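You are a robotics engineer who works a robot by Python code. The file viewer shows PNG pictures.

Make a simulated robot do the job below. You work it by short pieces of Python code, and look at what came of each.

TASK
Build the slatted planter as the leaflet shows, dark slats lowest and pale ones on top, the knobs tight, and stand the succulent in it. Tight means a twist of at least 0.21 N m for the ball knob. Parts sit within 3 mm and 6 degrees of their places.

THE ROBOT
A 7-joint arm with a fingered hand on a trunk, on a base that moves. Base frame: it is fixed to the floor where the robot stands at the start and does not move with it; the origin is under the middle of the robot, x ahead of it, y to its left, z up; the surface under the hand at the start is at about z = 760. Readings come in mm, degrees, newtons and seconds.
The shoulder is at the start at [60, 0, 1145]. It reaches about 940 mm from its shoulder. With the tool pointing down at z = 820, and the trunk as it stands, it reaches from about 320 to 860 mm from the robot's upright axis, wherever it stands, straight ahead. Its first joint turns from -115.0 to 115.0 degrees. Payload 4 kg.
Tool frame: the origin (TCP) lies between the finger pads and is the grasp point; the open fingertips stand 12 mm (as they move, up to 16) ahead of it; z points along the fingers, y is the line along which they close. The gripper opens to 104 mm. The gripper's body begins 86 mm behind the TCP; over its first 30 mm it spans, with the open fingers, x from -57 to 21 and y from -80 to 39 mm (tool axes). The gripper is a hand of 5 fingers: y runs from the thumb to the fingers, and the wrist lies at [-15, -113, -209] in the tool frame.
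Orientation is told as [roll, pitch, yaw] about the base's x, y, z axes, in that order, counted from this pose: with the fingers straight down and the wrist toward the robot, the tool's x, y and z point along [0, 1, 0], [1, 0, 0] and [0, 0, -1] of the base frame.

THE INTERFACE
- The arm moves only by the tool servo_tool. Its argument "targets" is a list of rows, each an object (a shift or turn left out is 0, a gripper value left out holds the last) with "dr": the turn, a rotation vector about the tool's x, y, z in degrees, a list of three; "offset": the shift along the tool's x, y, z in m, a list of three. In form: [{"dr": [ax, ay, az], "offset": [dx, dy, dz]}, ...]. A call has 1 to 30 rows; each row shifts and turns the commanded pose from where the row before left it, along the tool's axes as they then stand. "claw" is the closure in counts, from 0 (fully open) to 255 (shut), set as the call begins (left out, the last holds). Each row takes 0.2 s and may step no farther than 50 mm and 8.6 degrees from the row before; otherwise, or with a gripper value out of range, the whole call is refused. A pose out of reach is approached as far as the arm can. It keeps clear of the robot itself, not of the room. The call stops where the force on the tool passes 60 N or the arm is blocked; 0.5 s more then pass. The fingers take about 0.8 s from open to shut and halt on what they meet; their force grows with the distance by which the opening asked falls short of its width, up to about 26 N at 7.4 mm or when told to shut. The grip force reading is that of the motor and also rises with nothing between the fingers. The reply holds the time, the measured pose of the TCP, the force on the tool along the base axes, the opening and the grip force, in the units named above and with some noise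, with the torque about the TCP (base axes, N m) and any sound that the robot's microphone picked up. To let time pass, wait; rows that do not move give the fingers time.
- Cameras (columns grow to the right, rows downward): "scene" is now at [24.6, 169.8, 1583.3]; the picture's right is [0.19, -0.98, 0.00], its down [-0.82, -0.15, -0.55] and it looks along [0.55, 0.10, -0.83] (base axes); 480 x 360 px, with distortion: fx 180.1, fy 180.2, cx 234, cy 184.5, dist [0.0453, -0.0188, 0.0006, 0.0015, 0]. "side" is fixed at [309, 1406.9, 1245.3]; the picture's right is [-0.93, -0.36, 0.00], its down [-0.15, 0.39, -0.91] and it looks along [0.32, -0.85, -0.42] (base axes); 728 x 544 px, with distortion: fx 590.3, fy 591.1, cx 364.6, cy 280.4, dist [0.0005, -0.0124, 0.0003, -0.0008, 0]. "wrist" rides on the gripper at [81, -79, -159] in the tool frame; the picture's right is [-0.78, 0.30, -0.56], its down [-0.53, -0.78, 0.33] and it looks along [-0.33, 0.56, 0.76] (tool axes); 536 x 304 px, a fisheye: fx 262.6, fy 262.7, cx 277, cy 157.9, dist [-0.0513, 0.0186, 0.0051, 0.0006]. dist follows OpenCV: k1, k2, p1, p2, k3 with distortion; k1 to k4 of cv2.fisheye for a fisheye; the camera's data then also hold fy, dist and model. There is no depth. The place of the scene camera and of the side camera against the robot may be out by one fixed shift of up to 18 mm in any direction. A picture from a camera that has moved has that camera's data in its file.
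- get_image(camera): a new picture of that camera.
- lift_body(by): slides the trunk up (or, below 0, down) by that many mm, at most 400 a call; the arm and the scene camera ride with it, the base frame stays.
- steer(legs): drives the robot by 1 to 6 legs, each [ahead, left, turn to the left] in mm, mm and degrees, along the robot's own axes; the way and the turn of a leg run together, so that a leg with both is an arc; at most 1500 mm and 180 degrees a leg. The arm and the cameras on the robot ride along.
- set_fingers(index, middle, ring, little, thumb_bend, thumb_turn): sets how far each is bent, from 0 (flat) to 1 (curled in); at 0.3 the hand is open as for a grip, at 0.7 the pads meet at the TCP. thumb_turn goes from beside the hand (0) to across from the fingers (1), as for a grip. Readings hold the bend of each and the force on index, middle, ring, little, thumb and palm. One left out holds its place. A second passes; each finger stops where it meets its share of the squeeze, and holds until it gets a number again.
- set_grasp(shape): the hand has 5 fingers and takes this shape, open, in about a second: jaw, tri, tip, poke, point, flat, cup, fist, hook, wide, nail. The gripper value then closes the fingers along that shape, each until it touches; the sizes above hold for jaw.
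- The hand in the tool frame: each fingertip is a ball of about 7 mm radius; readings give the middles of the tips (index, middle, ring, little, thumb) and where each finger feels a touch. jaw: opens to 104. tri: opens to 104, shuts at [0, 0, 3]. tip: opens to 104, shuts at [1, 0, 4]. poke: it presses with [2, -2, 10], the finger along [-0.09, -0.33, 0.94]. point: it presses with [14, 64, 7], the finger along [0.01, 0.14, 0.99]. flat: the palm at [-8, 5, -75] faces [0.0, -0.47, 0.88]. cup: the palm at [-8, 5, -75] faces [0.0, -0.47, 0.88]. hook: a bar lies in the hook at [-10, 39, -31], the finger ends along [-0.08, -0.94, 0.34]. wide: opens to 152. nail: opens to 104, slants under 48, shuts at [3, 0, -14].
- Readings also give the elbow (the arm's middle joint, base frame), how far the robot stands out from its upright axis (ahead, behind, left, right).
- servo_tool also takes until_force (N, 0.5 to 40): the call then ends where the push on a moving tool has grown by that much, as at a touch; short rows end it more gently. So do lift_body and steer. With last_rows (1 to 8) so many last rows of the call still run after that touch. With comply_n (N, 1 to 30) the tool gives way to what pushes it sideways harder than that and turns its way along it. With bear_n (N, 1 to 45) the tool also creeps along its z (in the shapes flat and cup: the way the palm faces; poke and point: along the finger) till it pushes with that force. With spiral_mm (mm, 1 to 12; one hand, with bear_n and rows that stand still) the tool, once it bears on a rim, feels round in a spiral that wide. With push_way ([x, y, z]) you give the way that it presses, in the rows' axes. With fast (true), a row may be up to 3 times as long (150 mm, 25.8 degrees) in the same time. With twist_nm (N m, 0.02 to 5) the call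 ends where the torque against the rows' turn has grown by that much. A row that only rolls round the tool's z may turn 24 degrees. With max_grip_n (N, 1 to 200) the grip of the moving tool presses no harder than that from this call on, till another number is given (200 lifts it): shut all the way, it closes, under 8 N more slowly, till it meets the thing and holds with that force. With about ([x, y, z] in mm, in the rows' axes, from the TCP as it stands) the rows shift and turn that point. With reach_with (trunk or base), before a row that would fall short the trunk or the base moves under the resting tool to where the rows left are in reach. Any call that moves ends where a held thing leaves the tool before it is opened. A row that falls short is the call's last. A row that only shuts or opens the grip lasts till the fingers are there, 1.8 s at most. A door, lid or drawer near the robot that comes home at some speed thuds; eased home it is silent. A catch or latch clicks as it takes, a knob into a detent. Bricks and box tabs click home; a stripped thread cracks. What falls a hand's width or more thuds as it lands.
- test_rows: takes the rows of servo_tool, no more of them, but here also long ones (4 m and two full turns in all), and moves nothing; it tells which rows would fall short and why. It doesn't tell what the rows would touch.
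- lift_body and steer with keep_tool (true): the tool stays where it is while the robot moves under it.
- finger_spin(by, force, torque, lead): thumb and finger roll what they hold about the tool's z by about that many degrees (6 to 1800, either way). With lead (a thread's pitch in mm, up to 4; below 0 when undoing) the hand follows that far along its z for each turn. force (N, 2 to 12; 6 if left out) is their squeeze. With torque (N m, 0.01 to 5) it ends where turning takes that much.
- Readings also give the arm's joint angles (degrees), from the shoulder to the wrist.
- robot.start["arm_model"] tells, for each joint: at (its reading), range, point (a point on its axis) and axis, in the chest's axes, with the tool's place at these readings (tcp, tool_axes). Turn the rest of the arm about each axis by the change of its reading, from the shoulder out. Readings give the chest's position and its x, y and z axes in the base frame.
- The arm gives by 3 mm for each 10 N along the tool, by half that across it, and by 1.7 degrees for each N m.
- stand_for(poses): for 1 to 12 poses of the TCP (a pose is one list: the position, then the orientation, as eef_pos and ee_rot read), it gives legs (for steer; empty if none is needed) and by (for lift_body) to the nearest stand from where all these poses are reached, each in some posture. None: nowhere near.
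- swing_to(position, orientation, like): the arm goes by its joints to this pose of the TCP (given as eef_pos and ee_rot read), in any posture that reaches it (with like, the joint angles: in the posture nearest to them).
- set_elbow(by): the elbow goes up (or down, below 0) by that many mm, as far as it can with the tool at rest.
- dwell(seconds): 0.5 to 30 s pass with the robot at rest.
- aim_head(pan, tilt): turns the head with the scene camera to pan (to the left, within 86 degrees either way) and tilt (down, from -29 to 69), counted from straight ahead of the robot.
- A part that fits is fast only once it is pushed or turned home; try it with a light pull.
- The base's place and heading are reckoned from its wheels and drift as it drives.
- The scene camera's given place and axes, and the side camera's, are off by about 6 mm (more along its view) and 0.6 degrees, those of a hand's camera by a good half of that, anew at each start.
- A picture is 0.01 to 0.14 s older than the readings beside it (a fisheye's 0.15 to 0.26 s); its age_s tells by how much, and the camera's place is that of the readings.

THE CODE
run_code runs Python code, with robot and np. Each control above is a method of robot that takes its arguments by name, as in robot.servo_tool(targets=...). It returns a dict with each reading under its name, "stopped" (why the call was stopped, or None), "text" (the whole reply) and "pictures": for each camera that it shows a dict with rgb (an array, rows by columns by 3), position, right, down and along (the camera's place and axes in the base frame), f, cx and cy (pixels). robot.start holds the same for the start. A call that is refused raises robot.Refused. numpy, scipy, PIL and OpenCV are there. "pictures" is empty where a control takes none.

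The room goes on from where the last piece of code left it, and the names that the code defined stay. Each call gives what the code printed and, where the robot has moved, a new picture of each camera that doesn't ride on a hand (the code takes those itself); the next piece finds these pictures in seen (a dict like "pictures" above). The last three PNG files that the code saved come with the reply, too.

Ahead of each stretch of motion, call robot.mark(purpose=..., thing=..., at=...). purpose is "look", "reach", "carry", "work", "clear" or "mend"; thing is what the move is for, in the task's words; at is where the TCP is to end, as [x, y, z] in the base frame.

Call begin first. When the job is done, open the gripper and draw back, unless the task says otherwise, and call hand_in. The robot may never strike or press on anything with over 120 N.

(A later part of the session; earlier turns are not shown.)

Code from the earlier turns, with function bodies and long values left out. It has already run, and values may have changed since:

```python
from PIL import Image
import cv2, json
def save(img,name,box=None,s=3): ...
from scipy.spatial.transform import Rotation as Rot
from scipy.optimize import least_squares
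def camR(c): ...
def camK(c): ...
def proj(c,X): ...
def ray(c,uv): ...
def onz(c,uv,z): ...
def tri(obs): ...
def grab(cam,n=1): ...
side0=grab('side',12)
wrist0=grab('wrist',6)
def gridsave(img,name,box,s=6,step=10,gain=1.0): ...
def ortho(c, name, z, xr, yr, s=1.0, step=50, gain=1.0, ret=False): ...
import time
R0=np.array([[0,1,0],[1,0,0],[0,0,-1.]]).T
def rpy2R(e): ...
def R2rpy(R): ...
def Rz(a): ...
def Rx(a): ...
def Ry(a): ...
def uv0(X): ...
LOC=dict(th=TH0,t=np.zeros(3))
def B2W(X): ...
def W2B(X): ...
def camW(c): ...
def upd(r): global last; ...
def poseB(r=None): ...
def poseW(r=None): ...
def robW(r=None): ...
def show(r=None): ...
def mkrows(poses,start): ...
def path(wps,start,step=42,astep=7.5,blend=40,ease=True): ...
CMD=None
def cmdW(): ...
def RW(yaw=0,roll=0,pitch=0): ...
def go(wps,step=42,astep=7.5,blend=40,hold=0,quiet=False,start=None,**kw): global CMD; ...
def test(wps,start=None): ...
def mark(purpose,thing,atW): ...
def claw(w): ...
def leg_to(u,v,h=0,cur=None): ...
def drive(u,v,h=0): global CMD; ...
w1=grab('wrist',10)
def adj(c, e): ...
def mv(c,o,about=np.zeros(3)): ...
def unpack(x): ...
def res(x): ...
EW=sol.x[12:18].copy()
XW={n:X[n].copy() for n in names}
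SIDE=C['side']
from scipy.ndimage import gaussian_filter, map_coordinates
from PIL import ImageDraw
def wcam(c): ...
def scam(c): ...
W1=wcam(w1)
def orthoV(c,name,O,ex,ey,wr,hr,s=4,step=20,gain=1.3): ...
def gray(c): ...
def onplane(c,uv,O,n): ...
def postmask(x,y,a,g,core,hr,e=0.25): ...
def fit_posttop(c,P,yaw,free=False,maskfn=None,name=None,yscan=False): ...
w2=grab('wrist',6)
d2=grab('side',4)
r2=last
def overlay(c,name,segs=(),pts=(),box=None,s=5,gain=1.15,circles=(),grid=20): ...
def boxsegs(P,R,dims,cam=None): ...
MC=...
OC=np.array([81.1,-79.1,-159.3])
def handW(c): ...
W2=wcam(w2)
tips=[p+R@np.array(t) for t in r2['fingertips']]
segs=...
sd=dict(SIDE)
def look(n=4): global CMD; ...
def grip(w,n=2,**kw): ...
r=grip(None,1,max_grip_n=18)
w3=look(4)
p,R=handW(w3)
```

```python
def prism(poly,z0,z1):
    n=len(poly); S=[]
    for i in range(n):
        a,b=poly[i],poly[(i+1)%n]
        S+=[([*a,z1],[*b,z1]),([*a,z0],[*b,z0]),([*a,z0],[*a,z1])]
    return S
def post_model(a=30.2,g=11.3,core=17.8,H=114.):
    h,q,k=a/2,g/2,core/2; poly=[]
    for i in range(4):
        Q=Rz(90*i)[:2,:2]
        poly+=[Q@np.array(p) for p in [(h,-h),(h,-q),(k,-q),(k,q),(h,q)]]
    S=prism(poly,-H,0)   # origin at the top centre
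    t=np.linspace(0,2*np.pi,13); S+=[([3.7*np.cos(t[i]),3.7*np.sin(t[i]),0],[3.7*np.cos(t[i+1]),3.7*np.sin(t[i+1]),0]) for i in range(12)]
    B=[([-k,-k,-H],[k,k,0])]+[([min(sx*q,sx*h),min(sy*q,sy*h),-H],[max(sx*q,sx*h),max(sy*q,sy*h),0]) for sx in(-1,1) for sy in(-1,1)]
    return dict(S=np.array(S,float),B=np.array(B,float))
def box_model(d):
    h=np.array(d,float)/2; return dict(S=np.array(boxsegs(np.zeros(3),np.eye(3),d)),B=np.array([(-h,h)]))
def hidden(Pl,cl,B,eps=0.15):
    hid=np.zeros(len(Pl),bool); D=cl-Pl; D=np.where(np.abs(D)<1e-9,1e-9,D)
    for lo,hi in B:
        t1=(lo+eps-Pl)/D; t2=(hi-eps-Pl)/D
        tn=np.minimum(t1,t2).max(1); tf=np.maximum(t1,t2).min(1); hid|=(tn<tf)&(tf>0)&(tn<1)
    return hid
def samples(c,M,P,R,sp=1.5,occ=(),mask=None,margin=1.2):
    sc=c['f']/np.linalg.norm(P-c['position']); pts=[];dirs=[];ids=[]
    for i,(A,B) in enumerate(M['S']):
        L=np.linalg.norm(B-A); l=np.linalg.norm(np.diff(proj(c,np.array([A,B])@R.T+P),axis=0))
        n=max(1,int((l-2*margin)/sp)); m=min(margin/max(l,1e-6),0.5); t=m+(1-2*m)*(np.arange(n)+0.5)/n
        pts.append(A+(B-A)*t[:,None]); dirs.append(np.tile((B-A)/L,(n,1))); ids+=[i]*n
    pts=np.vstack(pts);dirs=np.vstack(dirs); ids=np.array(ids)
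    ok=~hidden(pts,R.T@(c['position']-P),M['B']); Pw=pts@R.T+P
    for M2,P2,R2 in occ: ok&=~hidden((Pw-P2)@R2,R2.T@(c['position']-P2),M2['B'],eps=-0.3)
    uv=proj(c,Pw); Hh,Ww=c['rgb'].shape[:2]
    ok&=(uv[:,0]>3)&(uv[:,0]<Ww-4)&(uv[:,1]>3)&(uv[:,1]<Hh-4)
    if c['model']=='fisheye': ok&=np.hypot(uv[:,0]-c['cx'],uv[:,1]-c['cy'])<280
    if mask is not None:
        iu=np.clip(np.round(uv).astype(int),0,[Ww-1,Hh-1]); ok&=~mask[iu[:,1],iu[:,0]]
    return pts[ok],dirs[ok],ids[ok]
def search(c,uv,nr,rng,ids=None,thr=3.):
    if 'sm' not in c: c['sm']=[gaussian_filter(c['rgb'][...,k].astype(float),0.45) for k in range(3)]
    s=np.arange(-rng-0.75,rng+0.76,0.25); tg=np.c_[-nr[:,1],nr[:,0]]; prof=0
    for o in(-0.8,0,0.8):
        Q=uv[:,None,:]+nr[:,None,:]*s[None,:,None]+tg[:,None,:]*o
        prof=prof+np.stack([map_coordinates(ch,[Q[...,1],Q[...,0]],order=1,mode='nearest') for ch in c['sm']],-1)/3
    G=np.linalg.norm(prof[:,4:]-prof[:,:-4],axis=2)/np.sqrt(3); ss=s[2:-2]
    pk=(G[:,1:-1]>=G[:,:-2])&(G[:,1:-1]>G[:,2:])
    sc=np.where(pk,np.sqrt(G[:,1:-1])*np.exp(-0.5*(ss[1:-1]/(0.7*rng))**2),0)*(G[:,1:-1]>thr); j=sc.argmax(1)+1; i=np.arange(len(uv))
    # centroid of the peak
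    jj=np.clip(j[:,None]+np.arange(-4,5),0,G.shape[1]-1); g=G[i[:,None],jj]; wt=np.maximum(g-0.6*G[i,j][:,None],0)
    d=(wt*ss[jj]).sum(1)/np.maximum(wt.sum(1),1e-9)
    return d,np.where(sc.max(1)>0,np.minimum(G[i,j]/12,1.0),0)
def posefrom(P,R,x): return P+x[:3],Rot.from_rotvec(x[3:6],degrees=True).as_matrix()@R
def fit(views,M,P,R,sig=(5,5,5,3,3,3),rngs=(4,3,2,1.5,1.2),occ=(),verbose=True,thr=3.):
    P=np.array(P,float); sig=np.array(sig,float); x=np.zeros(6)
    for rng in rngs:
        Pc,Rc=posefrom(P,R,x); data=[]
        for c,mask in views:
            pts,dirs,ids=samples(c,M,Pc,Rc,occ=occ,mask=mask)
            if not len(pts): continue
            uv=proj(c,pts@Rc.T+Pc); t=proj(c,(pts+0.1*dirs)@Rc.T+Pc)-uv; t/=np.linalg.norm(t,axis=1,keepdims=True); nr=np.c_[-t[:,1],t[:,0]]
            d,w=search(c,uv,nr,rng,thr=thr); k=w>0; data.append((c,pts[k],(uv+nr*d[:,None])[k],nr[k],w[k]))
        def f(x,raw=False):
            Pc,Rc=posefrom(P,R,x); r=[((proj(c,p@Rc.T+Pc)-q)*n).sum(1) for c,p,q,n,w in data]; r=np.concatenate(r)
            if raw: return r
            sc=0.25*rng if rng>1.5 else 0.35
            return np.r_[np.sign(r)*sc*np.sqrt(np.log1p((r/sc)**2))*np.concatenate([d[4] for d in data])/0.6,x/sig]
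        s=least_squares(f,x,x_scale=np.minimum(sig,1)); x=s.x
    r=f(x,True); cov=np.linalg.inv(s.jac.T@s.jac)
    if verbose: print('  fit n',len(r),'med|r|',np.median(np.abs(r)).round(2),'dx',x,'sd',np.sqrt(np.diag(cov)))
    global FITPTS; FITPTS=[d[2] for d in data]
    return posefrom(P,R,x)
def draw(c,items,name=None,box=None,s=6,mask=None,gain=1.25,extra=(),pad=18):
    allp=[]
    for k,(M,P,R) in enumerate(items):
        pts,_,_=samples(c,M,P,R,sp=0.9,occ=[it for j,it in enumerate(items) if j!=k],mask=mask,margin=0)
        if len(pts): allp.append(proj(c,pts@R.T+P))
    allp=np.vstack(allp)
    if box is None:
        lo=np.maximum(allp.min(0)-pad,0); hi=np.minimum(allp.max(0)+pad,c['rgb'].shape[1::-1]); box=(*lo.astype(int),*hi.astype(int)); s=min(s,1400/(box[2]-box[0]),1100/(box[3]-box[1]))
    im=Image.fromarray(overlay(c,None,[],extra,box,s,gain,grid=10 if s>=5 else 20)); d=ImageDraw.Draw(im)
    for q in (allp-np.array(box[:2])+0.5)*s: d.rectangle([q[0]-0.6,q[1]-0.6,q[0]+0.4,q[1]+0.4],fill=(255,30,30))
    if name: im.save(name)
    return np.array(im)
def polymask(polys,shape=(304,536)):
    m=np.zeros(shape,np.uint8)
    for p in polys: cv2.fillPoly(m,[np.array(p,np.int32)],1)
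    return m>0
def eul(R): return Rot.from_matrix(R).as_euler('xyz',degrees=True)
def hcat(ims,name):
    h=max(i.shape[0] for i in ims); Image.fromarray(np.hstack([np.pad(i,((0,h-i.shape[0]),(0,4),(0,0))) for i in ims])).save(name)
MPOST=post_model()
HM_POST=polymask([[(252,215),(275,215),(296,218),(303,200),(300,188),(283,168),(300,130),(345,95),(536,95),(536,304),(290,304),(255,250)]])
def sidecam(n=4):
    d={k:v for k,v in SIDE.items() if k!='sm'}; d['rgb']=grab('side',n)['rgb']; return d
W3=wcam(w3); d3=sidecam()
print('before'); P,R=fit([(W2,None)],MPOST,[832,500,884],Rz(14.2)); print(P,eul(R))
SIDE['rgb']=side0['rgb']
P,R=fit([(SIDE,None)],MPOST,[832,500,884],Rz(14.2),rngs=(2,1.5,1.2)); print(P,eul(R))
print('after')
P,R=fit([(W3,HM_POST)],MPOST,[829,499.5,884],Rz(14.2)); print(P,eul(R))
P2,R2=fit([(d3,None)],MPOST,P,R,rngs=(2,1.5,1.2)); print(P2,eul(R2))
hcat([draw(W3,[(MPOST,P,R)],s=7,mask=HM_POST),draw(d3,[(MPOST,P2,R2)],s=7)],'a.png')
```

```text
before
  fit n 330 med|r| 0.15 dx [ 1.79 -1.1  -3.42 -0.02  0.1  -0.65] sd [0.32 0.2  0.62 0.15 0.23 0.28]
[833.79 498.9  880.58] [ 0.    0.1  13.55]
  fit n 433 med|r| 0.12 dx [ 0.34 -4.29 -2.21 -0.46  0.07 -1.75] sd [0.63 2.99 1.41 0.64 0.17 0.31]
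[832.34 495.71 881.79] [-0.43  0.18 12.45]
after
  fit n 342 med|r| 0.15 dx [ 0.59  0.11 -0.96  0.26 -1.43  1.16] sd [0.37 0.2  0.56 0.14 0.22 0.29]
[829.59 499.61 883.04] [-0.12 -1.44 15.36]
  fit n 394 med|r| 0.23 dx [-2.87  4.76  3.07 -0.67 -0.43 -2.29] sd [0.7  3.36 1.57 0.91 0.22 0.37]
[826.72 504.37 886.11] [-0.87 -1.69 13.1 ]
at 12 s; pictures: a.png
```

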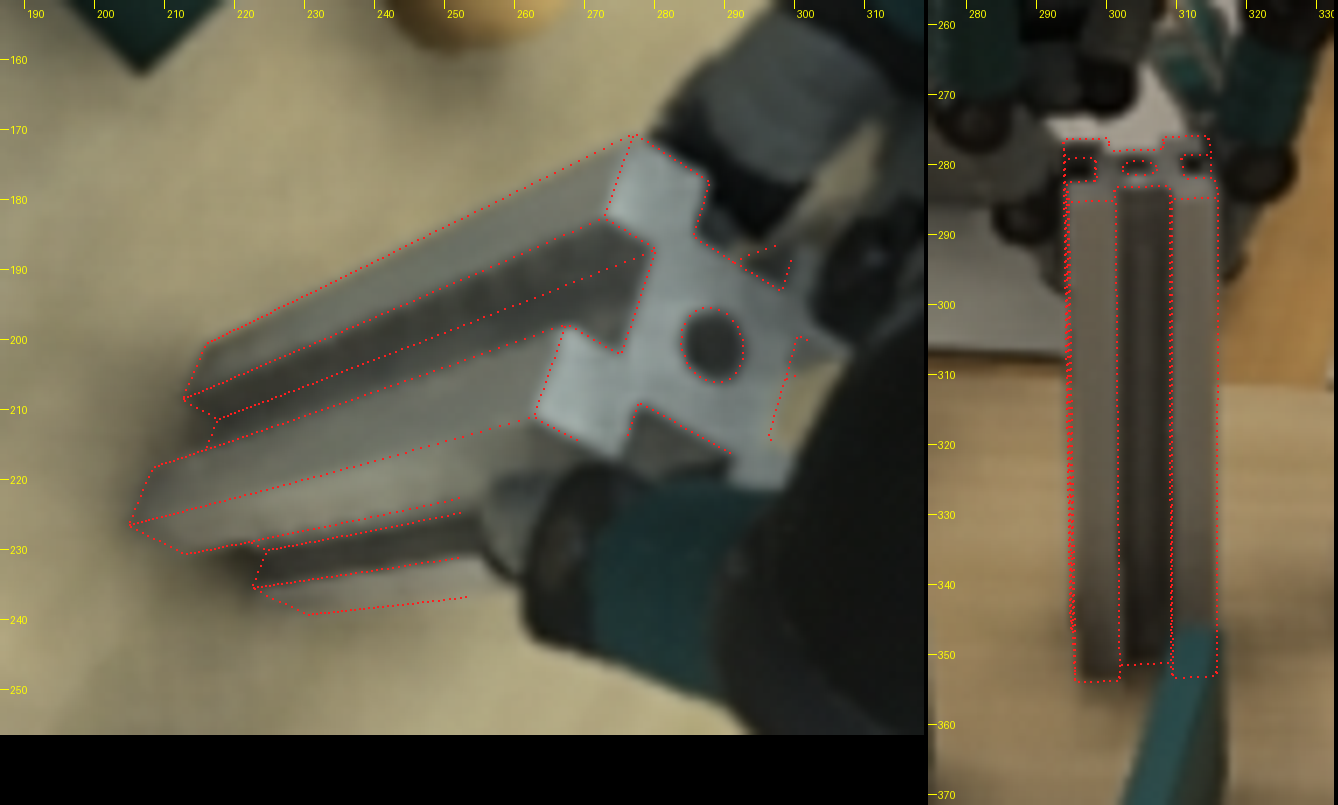

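```python
def fitp(fn,x0,sig,rngs=(3,2,1.5,1.2),verbose=True,thr=3.,wts=None):
    # fn(x)-> list of (cam,mask,[(M,P,R),...])
    x0=np.array(x0,float); sig=np.array(sig,float); x=x0.copy()
    for rng in rngs:
        data=[]
        for vi,(c,mask,items) in enumerate(fn(x)):
            for k,(M,P,R) in enumerate(items):
                if M.get('skip'): continue
                pts,dirs,ids=samples(c,M,P,R,occ=[it for j,it in enumerate(items) if j!=k],mask=mask)
                if not len(pts): continue
                A,B=M['S'][ids,0],M['S'][ids,1]; tt=((pts-A)*(B-A)).sum(1)/((B-A)**2).sum(1)
                uv=proj(c,pts@R.T+P); t=proj(c,(pts+0.1*dirs)@R.T+P)-uv; t/=np.linalg.norm(t,axis=1,keepdims=True); nr=np.c_[-t[:,1],t[:,0]]
                d,w=search(c,uv,nr,rng,thr=thr); ok=w>0
                if wts: w=w*wts[vi]
                data.append((vi,k,ids[ok],tt[ok],(uv+nr*d[:,None])[ok],nr[ok],w[ok]))
        W=np.concatenate([d[6] for d in data])
        def f(dx,raw=False):
            V=fn(x0+dx); r=[]
            for vi,k,ids,tt,q,n,w in data:
                c=V[vi][0]; M,P,R=V[vi][2][k]; S=M['S'][ids]; p=S[:,0]+(S[:,1]-S[:,0])*tt[:,None]
                r.append(((proj(c,p@R.T+P)-q)*n).sum(1) if len(ids) else np.zeros(0))
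            r=np.concatenate(r)
            if raw: return r
            sc=0.25*rng if rng>1.5 else 0.35
            return np.r_[np.sign(r)*sc*np.sqrt(np.log1p((r/sc)**2))*W/0.6,dx/sig]
        s=least_squares(f,x-x0,x_scale=np.minimum(sig,1),max_nfev=15); x=x0+s.x
    r=f(s.x,True); cov=np.linalg.inv(s.jac.T@s.jac)
    if verbose: print('  fitp n',len(r),'med|r|',np.median(np.abs(r)).round(2),'\n   x ',x,'\n   sd',np.sqrt(np.diag(cov)))
    return x
for c in (W1,W2,SIDE): search(c,np.array([[50.,50]]),np.array([[1.,0]]),1)
def fn(x):
    M=post_model(*x[4:8]); it=[(M,x[:3],Rz(x[3]))]
    return [(W2,None,it),(W1,None,it),(SIDE,None,it)]
x=fitp(fn,[832,500,884,14.2,30.2,11.3,17.8,114],[3,3,3,3,1,1,1,3],rngs=(2,1.5,1.2,1.2))
draw(W2,fn(x)[0][2],'a.png',s=12)
def fn(x):
    M=box_model(x[5:8]); it=[(M,np.array([x[0]+x[3]*i,x[1]+x[4]*j,x[2]-x[7]/2]),np.eye(3)) for i in range(6) for j in range(2)]
    return [(W2,None,it),(W1,None,it),(SIDE,None,it)]
x=fitp(fn,[560.8,612,806.3,61.9,150,10,120,36.4],[3,3,3,1,1,1,1,3],rngs=(2,1.5,1.2))
```

```text
fitp n 824 med|r| 0.15 
   x  [831.56 500.19 884.62  13.35  29.49  11.02  17.54 113.88] 
   sd [0.07 0.07 0.17 0.21 0.09 0.12 0.18 0.52]
  fitp n 4434 med|r| 0.26 
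   x  [560.51 611.9  805.39  62.11 149.58   9.51 120.2   34.89] 
   sd [0.04 0.1  0.11 0.02 0.15 0.04 0.15 0.17]
at 12 s; pictures: a.png
```

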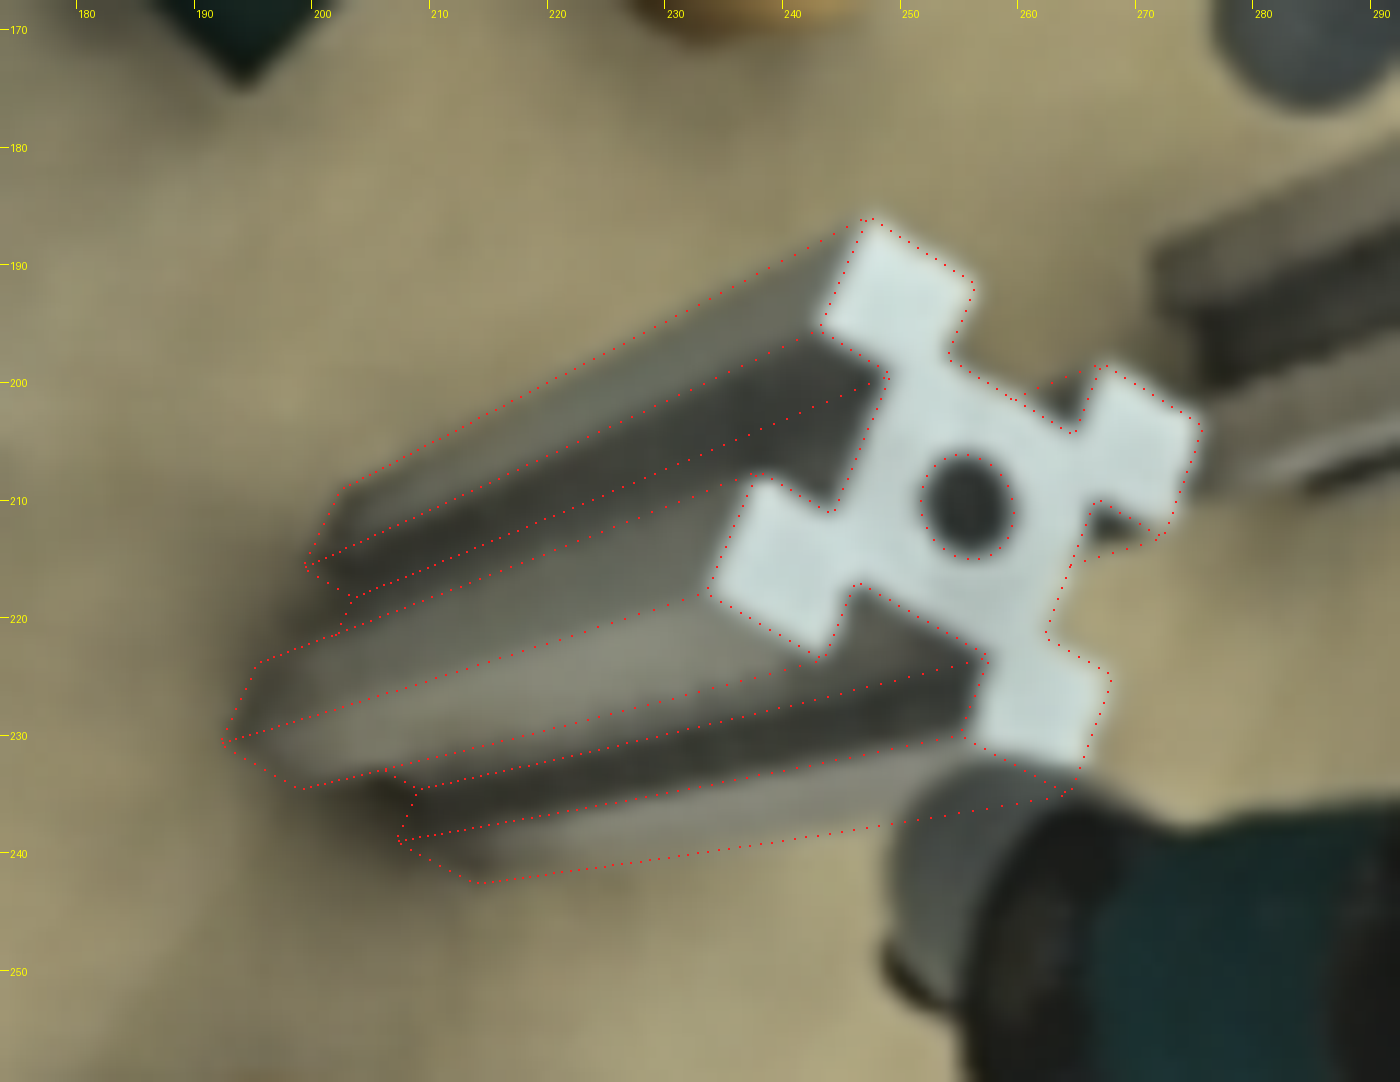

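```python
MPOST=post_model(29.5,11.0,17.6,114)
MSLAT=box_model((9.5,120.2,35.5))
TRAYZ=770.4
mark('carry','corner post',[977,-431,900])
rob=robW(); off=rob[1]-(-150)
wps=[([832,500,1060],RW(14.2)),([840,440,1150],RW(8)),([930,-431+off,1150],RW(0))]
test(wps)
r=go(wps,step=46)
w4=look(3); W4=wcam(w4); p,R=handW(w4)
r=drive(225,-150)
w5=look(8); W5=wcam(w5); s5=grab('scene',6); d5=sidecam(6)
gridsave(w5['rgb'],'a.png',(0,0,536,304),2.9,20,1.1)
```

```text
every row is in reach
fingertips at the last pose, as now bent (base frame): [[871.0, 374.0, 1148.0], [859.0, 360.0, 1201.0], [861.0, 344.0, 1209.0], [863.0, 333.0, 1215.0], [845.0, 365.0, 1149.0]]
t 15.9 W [ 927.96  114.76 1150.5 ] [-0.1 -0.2  0.1] F [ 0.62  0.34 -0.4 ] T [-0.03 -0.    0.03] w 13.6 g 17.9 ff [18.3, 0.1, 0.0, 0.0, 19.0, 0.0] STOP None
    ['touch: [[2.2, 8.6, 2.9], -, -, -, [1.3, -12.0, 2.5]]', "joints allow a turn about the tool's z of: [90.0, -30.0]"]
leg [  -0.2 -546.3   -0.3] rob [ 217.59 -156.1     0.1 ]
t 19.4 W [ 926.92 -435.81 1150.7 ] [-0.1 -0.2  0.1] F [ 0.92  0.67 -0.7 ] T [-0.03  0.03 -0.01] w 13.6 g 17.6 ff [18.4, 0.1, 0.0, 0.0, 19.0, 0.0] STOP None
    ['touch: [[2.0, 7.6, 3.1], -, -, -, [2.0, -11.7, 2.2]]']
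at 19 s; pictures: scene, side, a.png
```

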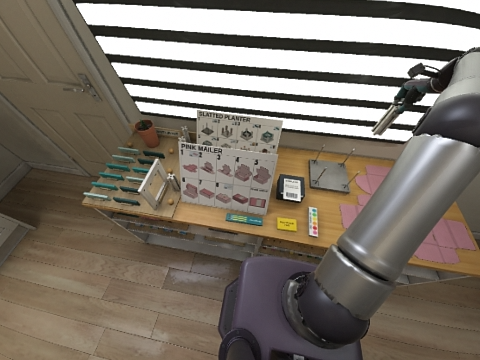

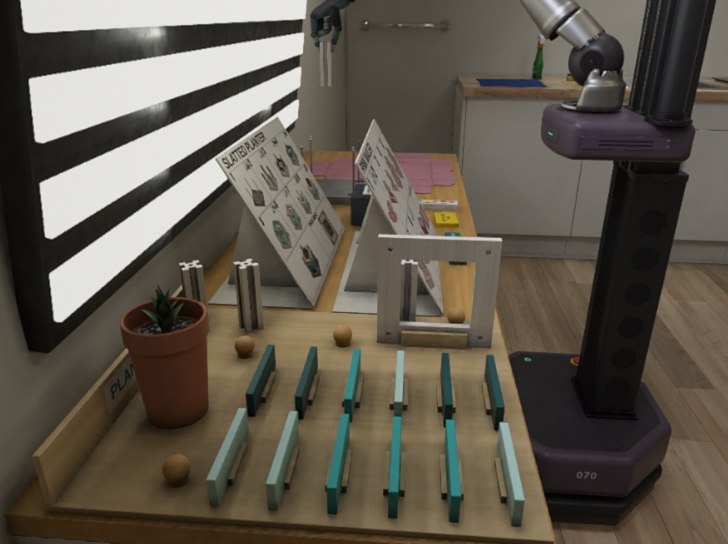

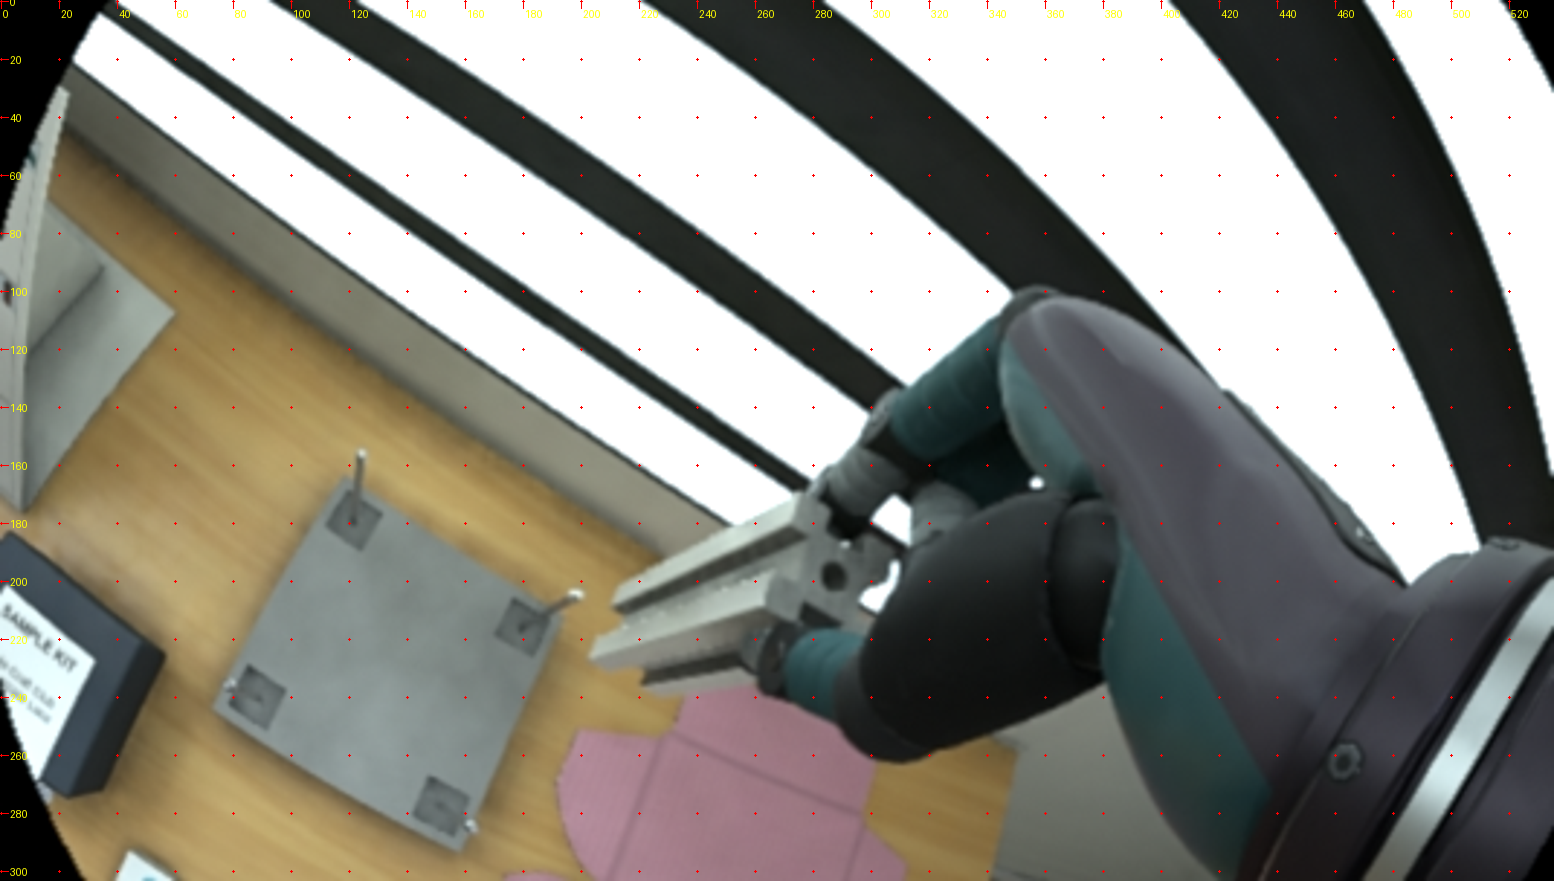

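```python
gridsave(w5['rgb'],'a.png',(60,145,210,304),8,10,1.2)
ortho(W5,'b.png',782,(800,1020),(-480,-250),5,20,1.2)
gridsave(s5['rgb'],'c.png',(295,135,375,205),14,10,1.2)
S5=scam(s5)
print(onz(W5,[(124.3,156.3),(198.3,204.7),(78.7,236.8),(162,284.6)],910.6))
def inhand(c,M,Pt,Rt,mask,sig=(3,3,3,3,3,3),**kw):
    p,R=handW(c); C=wcam(c); P,Q=fit([(C,mask)],M,p+R@Pt,R@Rt,sig=sig,**kw)
    return R.T@(P-p),R.T@Q
p,R=handW(w3); Pt,Rt=R.T@(np.array([829,499.6,884.6])-p),R.T@Ry(-1.5)@Rz(14.5)
for c in (w3,w4,w5):
    a,b=inhand(c,MPOST,Pt,Rt,HM_POST,sig=(3,3,1,3,3,3)); print(a,eul(R0@b),'bottom',a+b@[0,0,-114])
```

```text
[[ 976.55 -291.72  910.6 ]
 [ 976.03 -432.14  910.6 ]
 [ 834.21 -293.05  910.6 ]
 [ 835.62 -431.78  910.6 ]]
  fit n 343 med|r| 0.14 dx [-1.19  1.2   1.09  0.16 -0.04  1.01] sd [0.32 0.17 0.48 0.12 0.19 0.28]
[  1.8   -3.82 -18.77] [-0.21 -1.54  1.41] bottom [ 1.46 -0.75 95.19]
  fit n 421 med|r| 0.17 dx [-0.03  2.64  1.07  0.71  1.49  0.95] sd [0.26 0.22 0.45 0.14 0.15 0.21]
[  2.98  -2.97 -18.75] [0.39 0.02 1.34] bottom [ 3.74 -3.03 95.24]
  fit n 425 med|r| 0.14 dx [-0.19  2.8   1.37  0.66  1.4   0.63] sd [0.26 0.22 0.45 0.12 0.13 0.22]
[  3.14  -3.13 -19.06] [ 0.33 -0.08  1.02] bottom [ 3.8  -2.99 94.94]
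at 19 s; pictures: a.png, b.png, c.png
```

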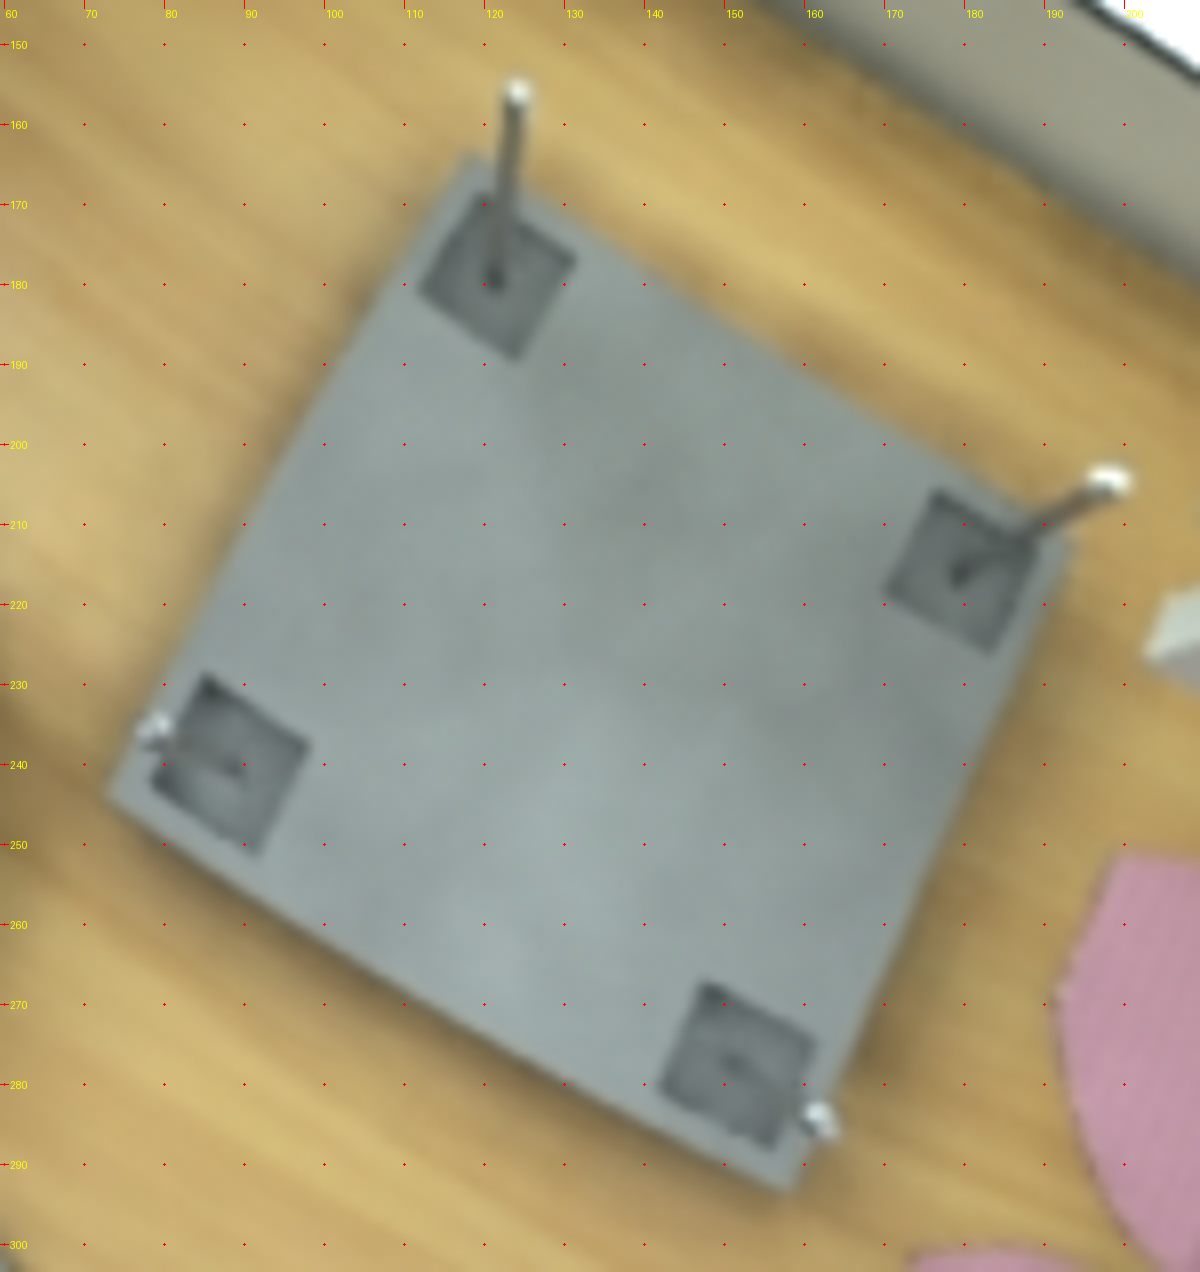

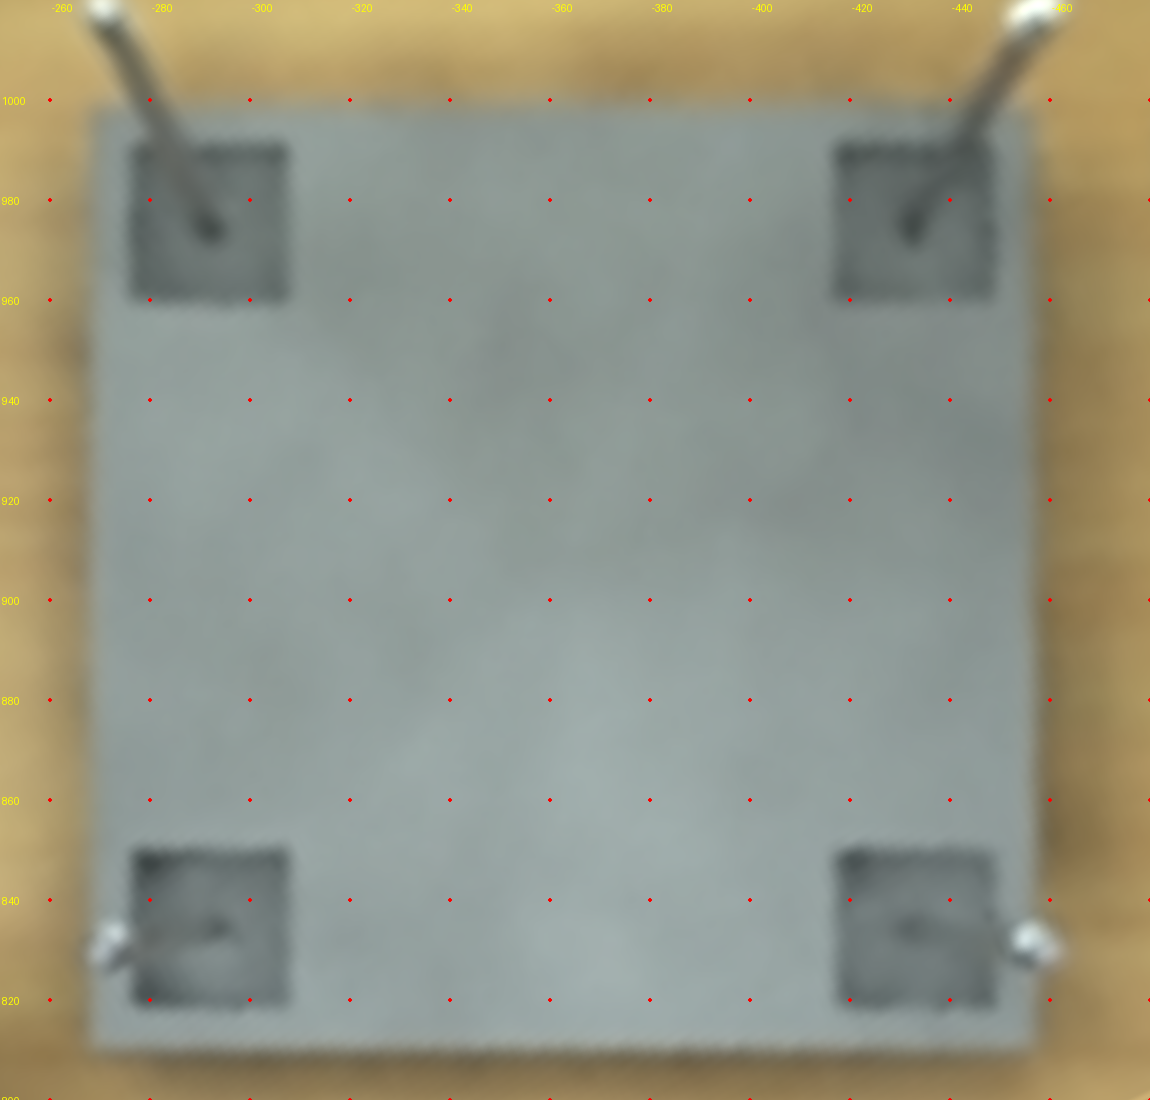

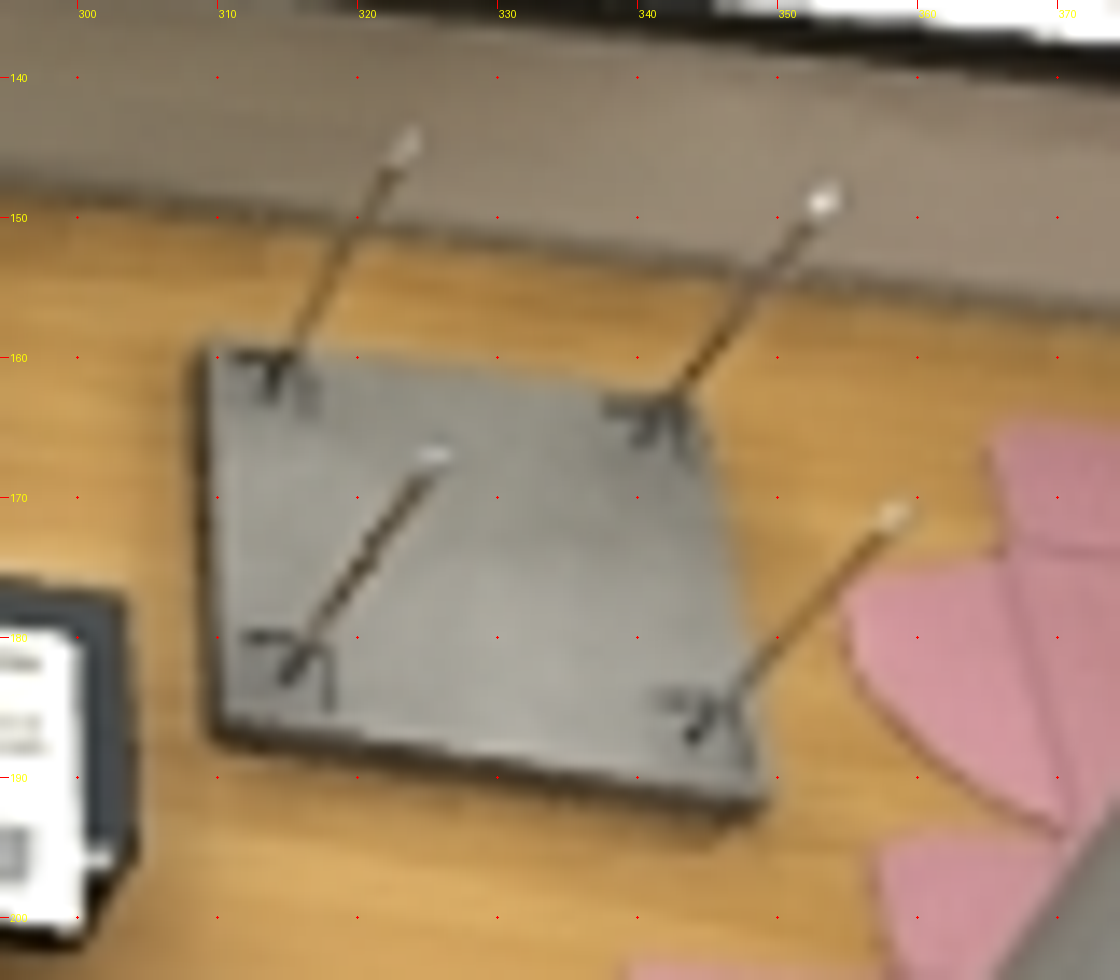

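```python
def sq(cx,cy,a): h=a/2; return [(cx+h,cy-h),(cx+h,cy+h),(cx-h,cy+h),(cx-h,cy-h)]
def loop(poly,z): return [([*poly[i],z],[*poly[(i+1)%len(poly)],z]) for i in range(len(poly))]
def base_model(A=188.,sp=140.5,so=31.5,T=21.):
    S=loop(sq(0,0,A),0)
    for sx in(-1,1):
        for sy in(-1,1): S+=loop(sq(sx*sp/2,sy*sp/2,so),0)
    return dict(S=np.array(S,float),B=np.array([([-A/2,-A/2,-T],[A/2,A/2,0])]))
for c in (W5,S5): search(c,np.array([[50.,50]]),np.array([[1.,0]]),1)
HM_ALL=HM_POST|polymask([[(198,225),(210,203),(280,165),(300,200),(260,245),(220,243)]])
def fn(x):
    it=[(base_model(x[4],140.5,x[5]),x[:3],Rz(x[3]))]
    return [(W5,HM_ALL,it)]
x=fitp(fn,[905,-362,782,0,188,31.5],[5,5,5,2,3,2],rngs=(3,2,1.5,1.2))
BASE=(x[:3].copy(),Rz(x[3])); MBASE=base_model(x[4],140.5,x[5])
def rod(sx,sy,z=0,B=None):
    P,R=B or BASE; return P+R@np.array([sx*70.25,sy*70.25,z])
rs=[(rod(sx,sy,-3),rod(sx,sy,132)) for sx in(-1,1) for sy in(-1,1)]
hcat([overlay(S5,None,rs,[],(300,135,370,200),9),overlay(SIDE,None,rs,[],(290,125,380,205),8)],'a.png')
Pt,Rt=np.array([3.1,-3.1,-19]),b.copy()
def hand_for(Pobj,Robj,Pt,Rt):
    R=Robj@Rt.T; return Pobj-R@Pt,R
tp=hand_for(rod(1,-1,132+45+114),BASE[1],Pt,Rt); print(tp[0],R2rpy(tp[1]))
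r=go([tp],step=35)
w6=look(8); W6=wcam(w6)
Pb,Rb=fit([(W6,HM_ALL)],MBASE,*BASE,sig=(4,4,4,0.01,0.01,1)); print(Pb,eul(Rb))
Pt2,Rt2=inhand(w6,MPOST,Pt,Rt,HM_POST,sig=(3,3,1,3,3,3)); print(Pt2,eul(R0@Rt2),Pt2+Rt2@[0,0,-114])
p,R=handW(w6)
draw(W6,[(MBASE,Pb,Rb),(MPOST,p+R@Pt2,R@Rt2)],'b.png',extra=[rod(sx,sy,z,(Pb,Rb)) for sx in(-1,1) for sy in(-1,1) for z in range(-4,134,4)],box=(40,120,300,304),s=5.5);
```

```text
fitp n 369 med|r| 0.08 
   x  [ 904.59 -362.4   784.34    0.06  188.06   32.08] 
   sd [0.14 0.11 0.85 0.07 0.37 0.23]
[ 977.94 -435.83 1056.35] [-0.33  0.07 -0.96]
t 21.5 W [ 976.89 -435.12 1055.4 ] [-0.6  0.  -1. ] F [-0.33  0.3   0.1 ] T [ 0.01 -0.    0.01] w 13.6 g 17.4 ff [18.4, 0.1, 0.0, 0.0, 18.9, 0.1] STOP None
    ['touch: [[2.4, 8.4, 2.8], -, -, -, [2.0, -12.4, 2.2]]', "joints allow a turn about the tool's z of: [80.0, -20.0]"]
  fit n 373 med|r| 0.08 dx [ 1.15 -0.15 -0.1   0.   -0.   -0.09] sd [0.1  0.09 0.33 0.01 0.01 0.06]
[ 905.75 -362.54  784.24] [ 0.   -0.   -0.03]
  fit n 428 med|r| 0.13 dx [-0.23  0.2   0.42 -0.05 -0.05  0.08] sd [0.25 0.23 0.46 0.13 0.14 0.22]
[  3.29  -3.33 -19.43] [ 0.28 -0.13  1.1 ] [ 3.86 -3.09 94.57]
at 22 s; pictures: scene, side, a.png, b.png
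```

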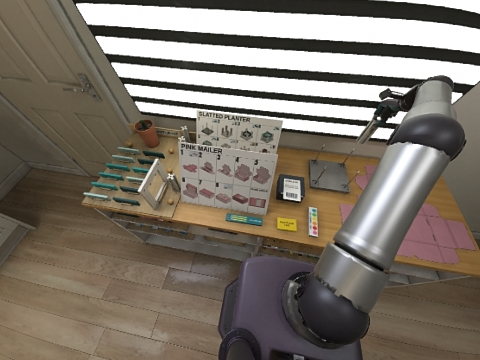

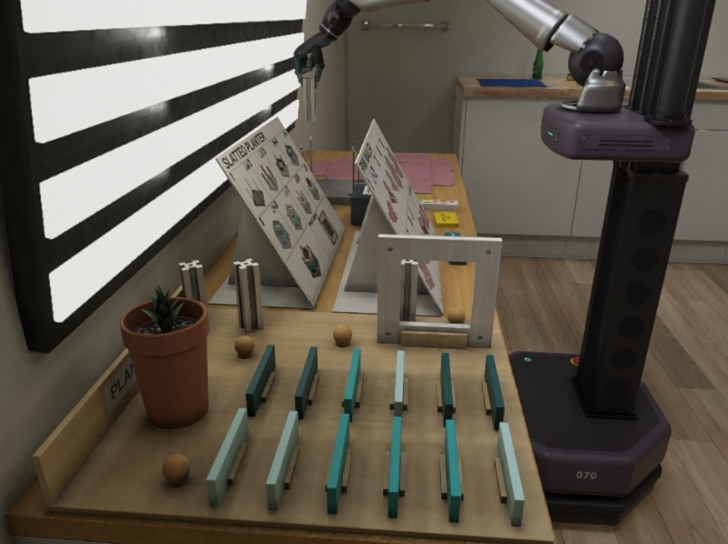

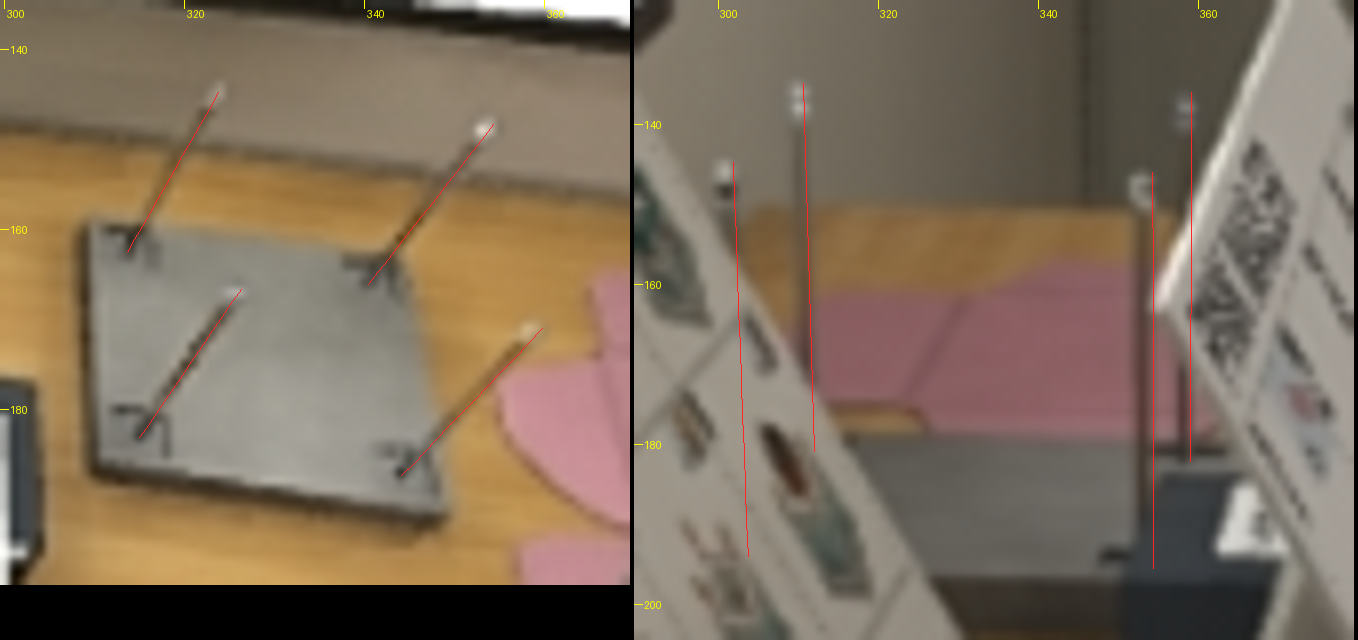

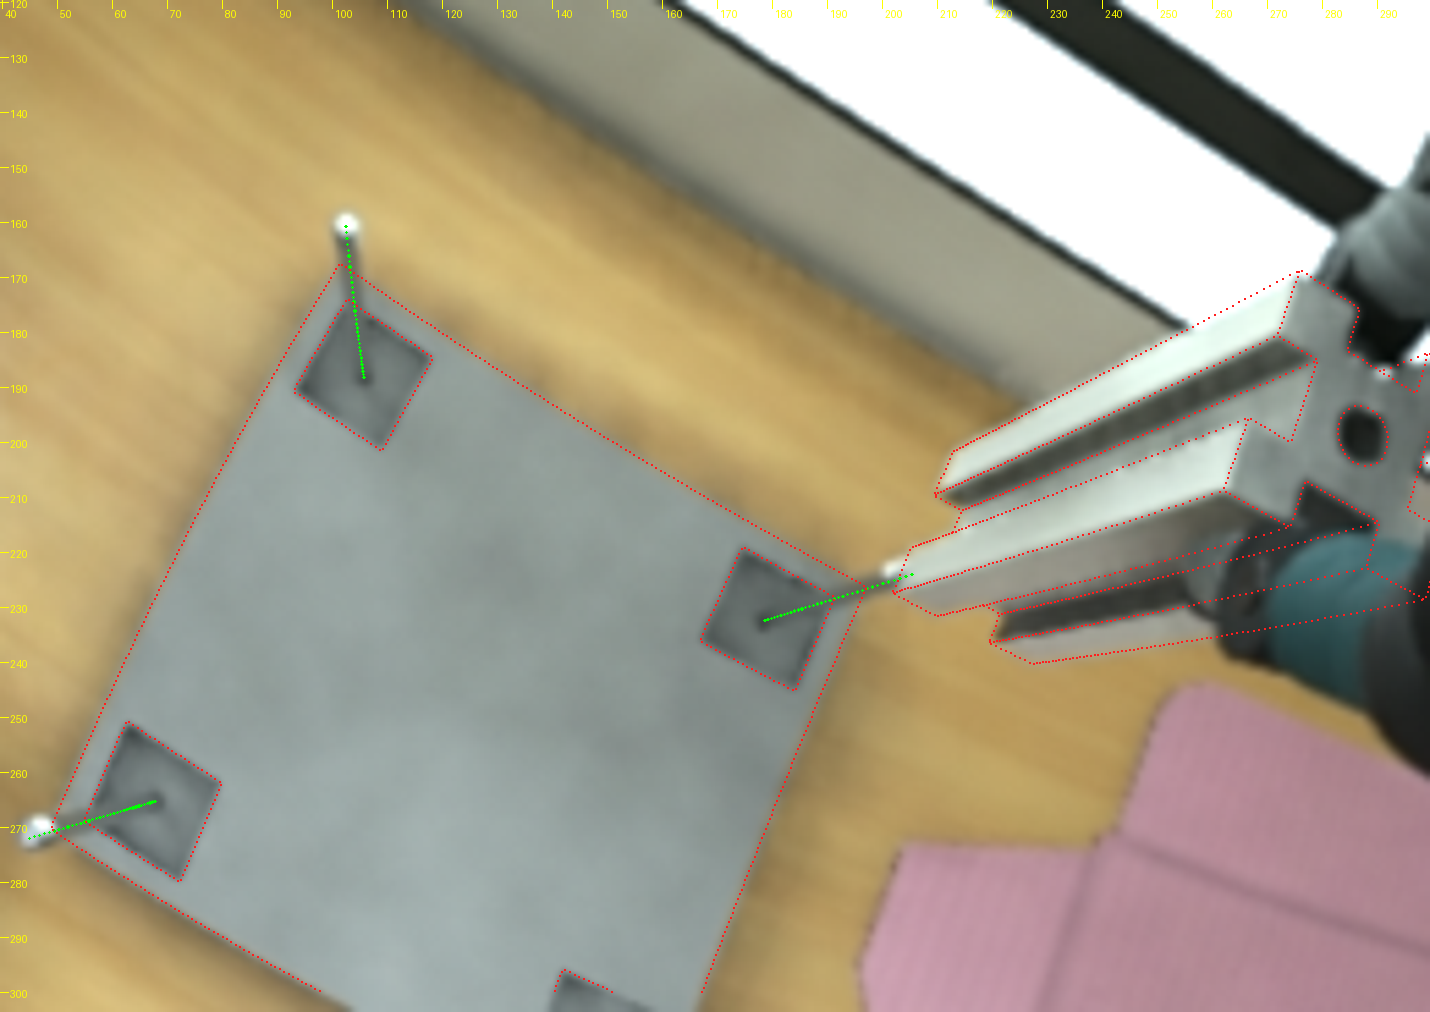

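```python
def rods_model(c,P,R,r=2.2,z0=8,z1=118,which=None,sp=140.5):
    S=[]; cl=R.T@(c['position']-P)
    for sx,sy in (which or [(1,1),(1,-1),(-1,1),(-1,-1)]):
        o=np.array([sx*sp/2,sy*sp/2]); d=o-cl[:2]; d/=np.linalg.norm(d); n=np.array([-d[1],d[0]])*r
        S+=[([*(o+n),z0],[*(o+n),z1]),([*(o-n),z0],[*(o-n),z1])]
    return dict(S=np.array(S,float),B=np.zeros((0,2,3)))
def prep(c):
    if 'sm' not in c: c['sm']=[gaussian_filter(c['rgb'][...,k].astype(float),0.45) for k in range(3)]
    return c
raw={k:prep(camW(v)) for k,v in dict(w0=wrist0,w1=w1,w2=w2,w3=w3,w4=w4,w5=w5,w6=w6).items()}
HM_OPEN=polymask([[(230,265),(285,235),(298,215),(272,185),(275,125),(345,95),(536,95),(536,304),(230,304)]])
HM_W0=polymask([[(225,260),(280,240),(275,125),(345,95),(536,95),(536,304),(225,304)]])
def slat_items(x,sel=None):
    M=box_model((9.5,120.2,x[5])); Q=Rz(x[3])
    return [(M,np.array([x[0],x[1],x[2]-x[5]/2])+Q@np.array([x[4]*i,x[6]*j,0]),Q) for i in range(6) for j in range(2)]
def fn(x):
    ew=x[0:6]; V=[]
    sl=slat_items(x[6:13]); pc=[(MPOST,x[13:16],Rz(x[16]))]
    Pb,Rb=x[17:20],Rz(x[20]); MB=base_model(x[21],140.5,x[22])
    sd=adj(SIDE,x[24:30]); V.append((sd,None,sl+pc))
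    for i,k in enumerate(['w1','w2','w3']):
        c=adj(adj(raw[k],ew),x[30+6*i:36+6*i]); V.append((c,HM_OPEN if i<2 else HM_ALL,sl+(pc if i<2 else [])))
    for i,k in enumerate(['w5','w6']):
        c=adj(adj(raw[k],ew),x[48+6*i:54+6*i]); V.append((c,HM_ALL,[(MB,Pb,Rb),(rods_model(c,Pb,Rb,x[23],z0=45),Pb,Rb)]))
    return V
x0=np.r_[EW,[560.5,611.9,805.4,0,62.1,35.5,149.7],[831.6,500.2,884.6,13.5],[905.2,-362.5,784.2,0,188,32,2.3],np.zeros(6),np.zeros(30)]
sig=np.r_[[0.7,0.7,2,0.4,0.4,0.4],[3,3,3,1,1,1,1],[3,3,3,2],[3,3,3,1,1,1,0.5],[3,3,3,0.3,0.3,0.3],np.tile([0.15,0.15,0.15,0.02,0.02,0.02],5)]
t0=time.time(); x=fitp(fn,x0,sig,rngs=(1.6,1.2)); print(time.time()-t0)
xcal=x.copy()
```

```text
fitp n 7400 med|r| 0.14 
   x  [  -2.28    3.08    7.9     0.12    0.29    0.13  561.77  612.21  806.03    0.02   61.98   35.03  149.63  832.46  500.02  884.02   13.35  906.58 -362.51
  784.14    0.07  188.05   32.02    2.52   -0.29   -1.41    0.35   -0.1    -0.04    0.11   -0.09    0.09    0.07   -0.02    0.      0.01    0.11   -0.07
   -0.62   -0.     -0.03    0.01   -0.02   -0.02    0.55    0.02    0.02   -0.02    0.08   -0.08    0.12    0.01    0.02    0.01   -0.08    0.09   -0.12
   -0.01   -0.02   -0.01] 
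   sd [0.6  0.6  1.08 0.09 0.06 0.11 0.76 0.72 0.98 0.15 0.04 0.13 0.15 0.81 0.69 0.99 0.25 0.79 0.68 1.04 0.15 0.23 0.14 0.12 1.88 1.01 0.87 0.05 0.13 0.07 0.14
 0.14 0.14 0.02 0.02 0.02 0.12 0.12 0.11 0.02 0.02 0.02 0.12 0.12 0.12 0.02 0.02 0.02 0.14 0.14 0.14 0.02 0.02 0.02 0.14 0.14 0.14 0.02 0.02 0.02]
10.386068105697632
at 22 s; pictures: none, as the robot has not moved
```

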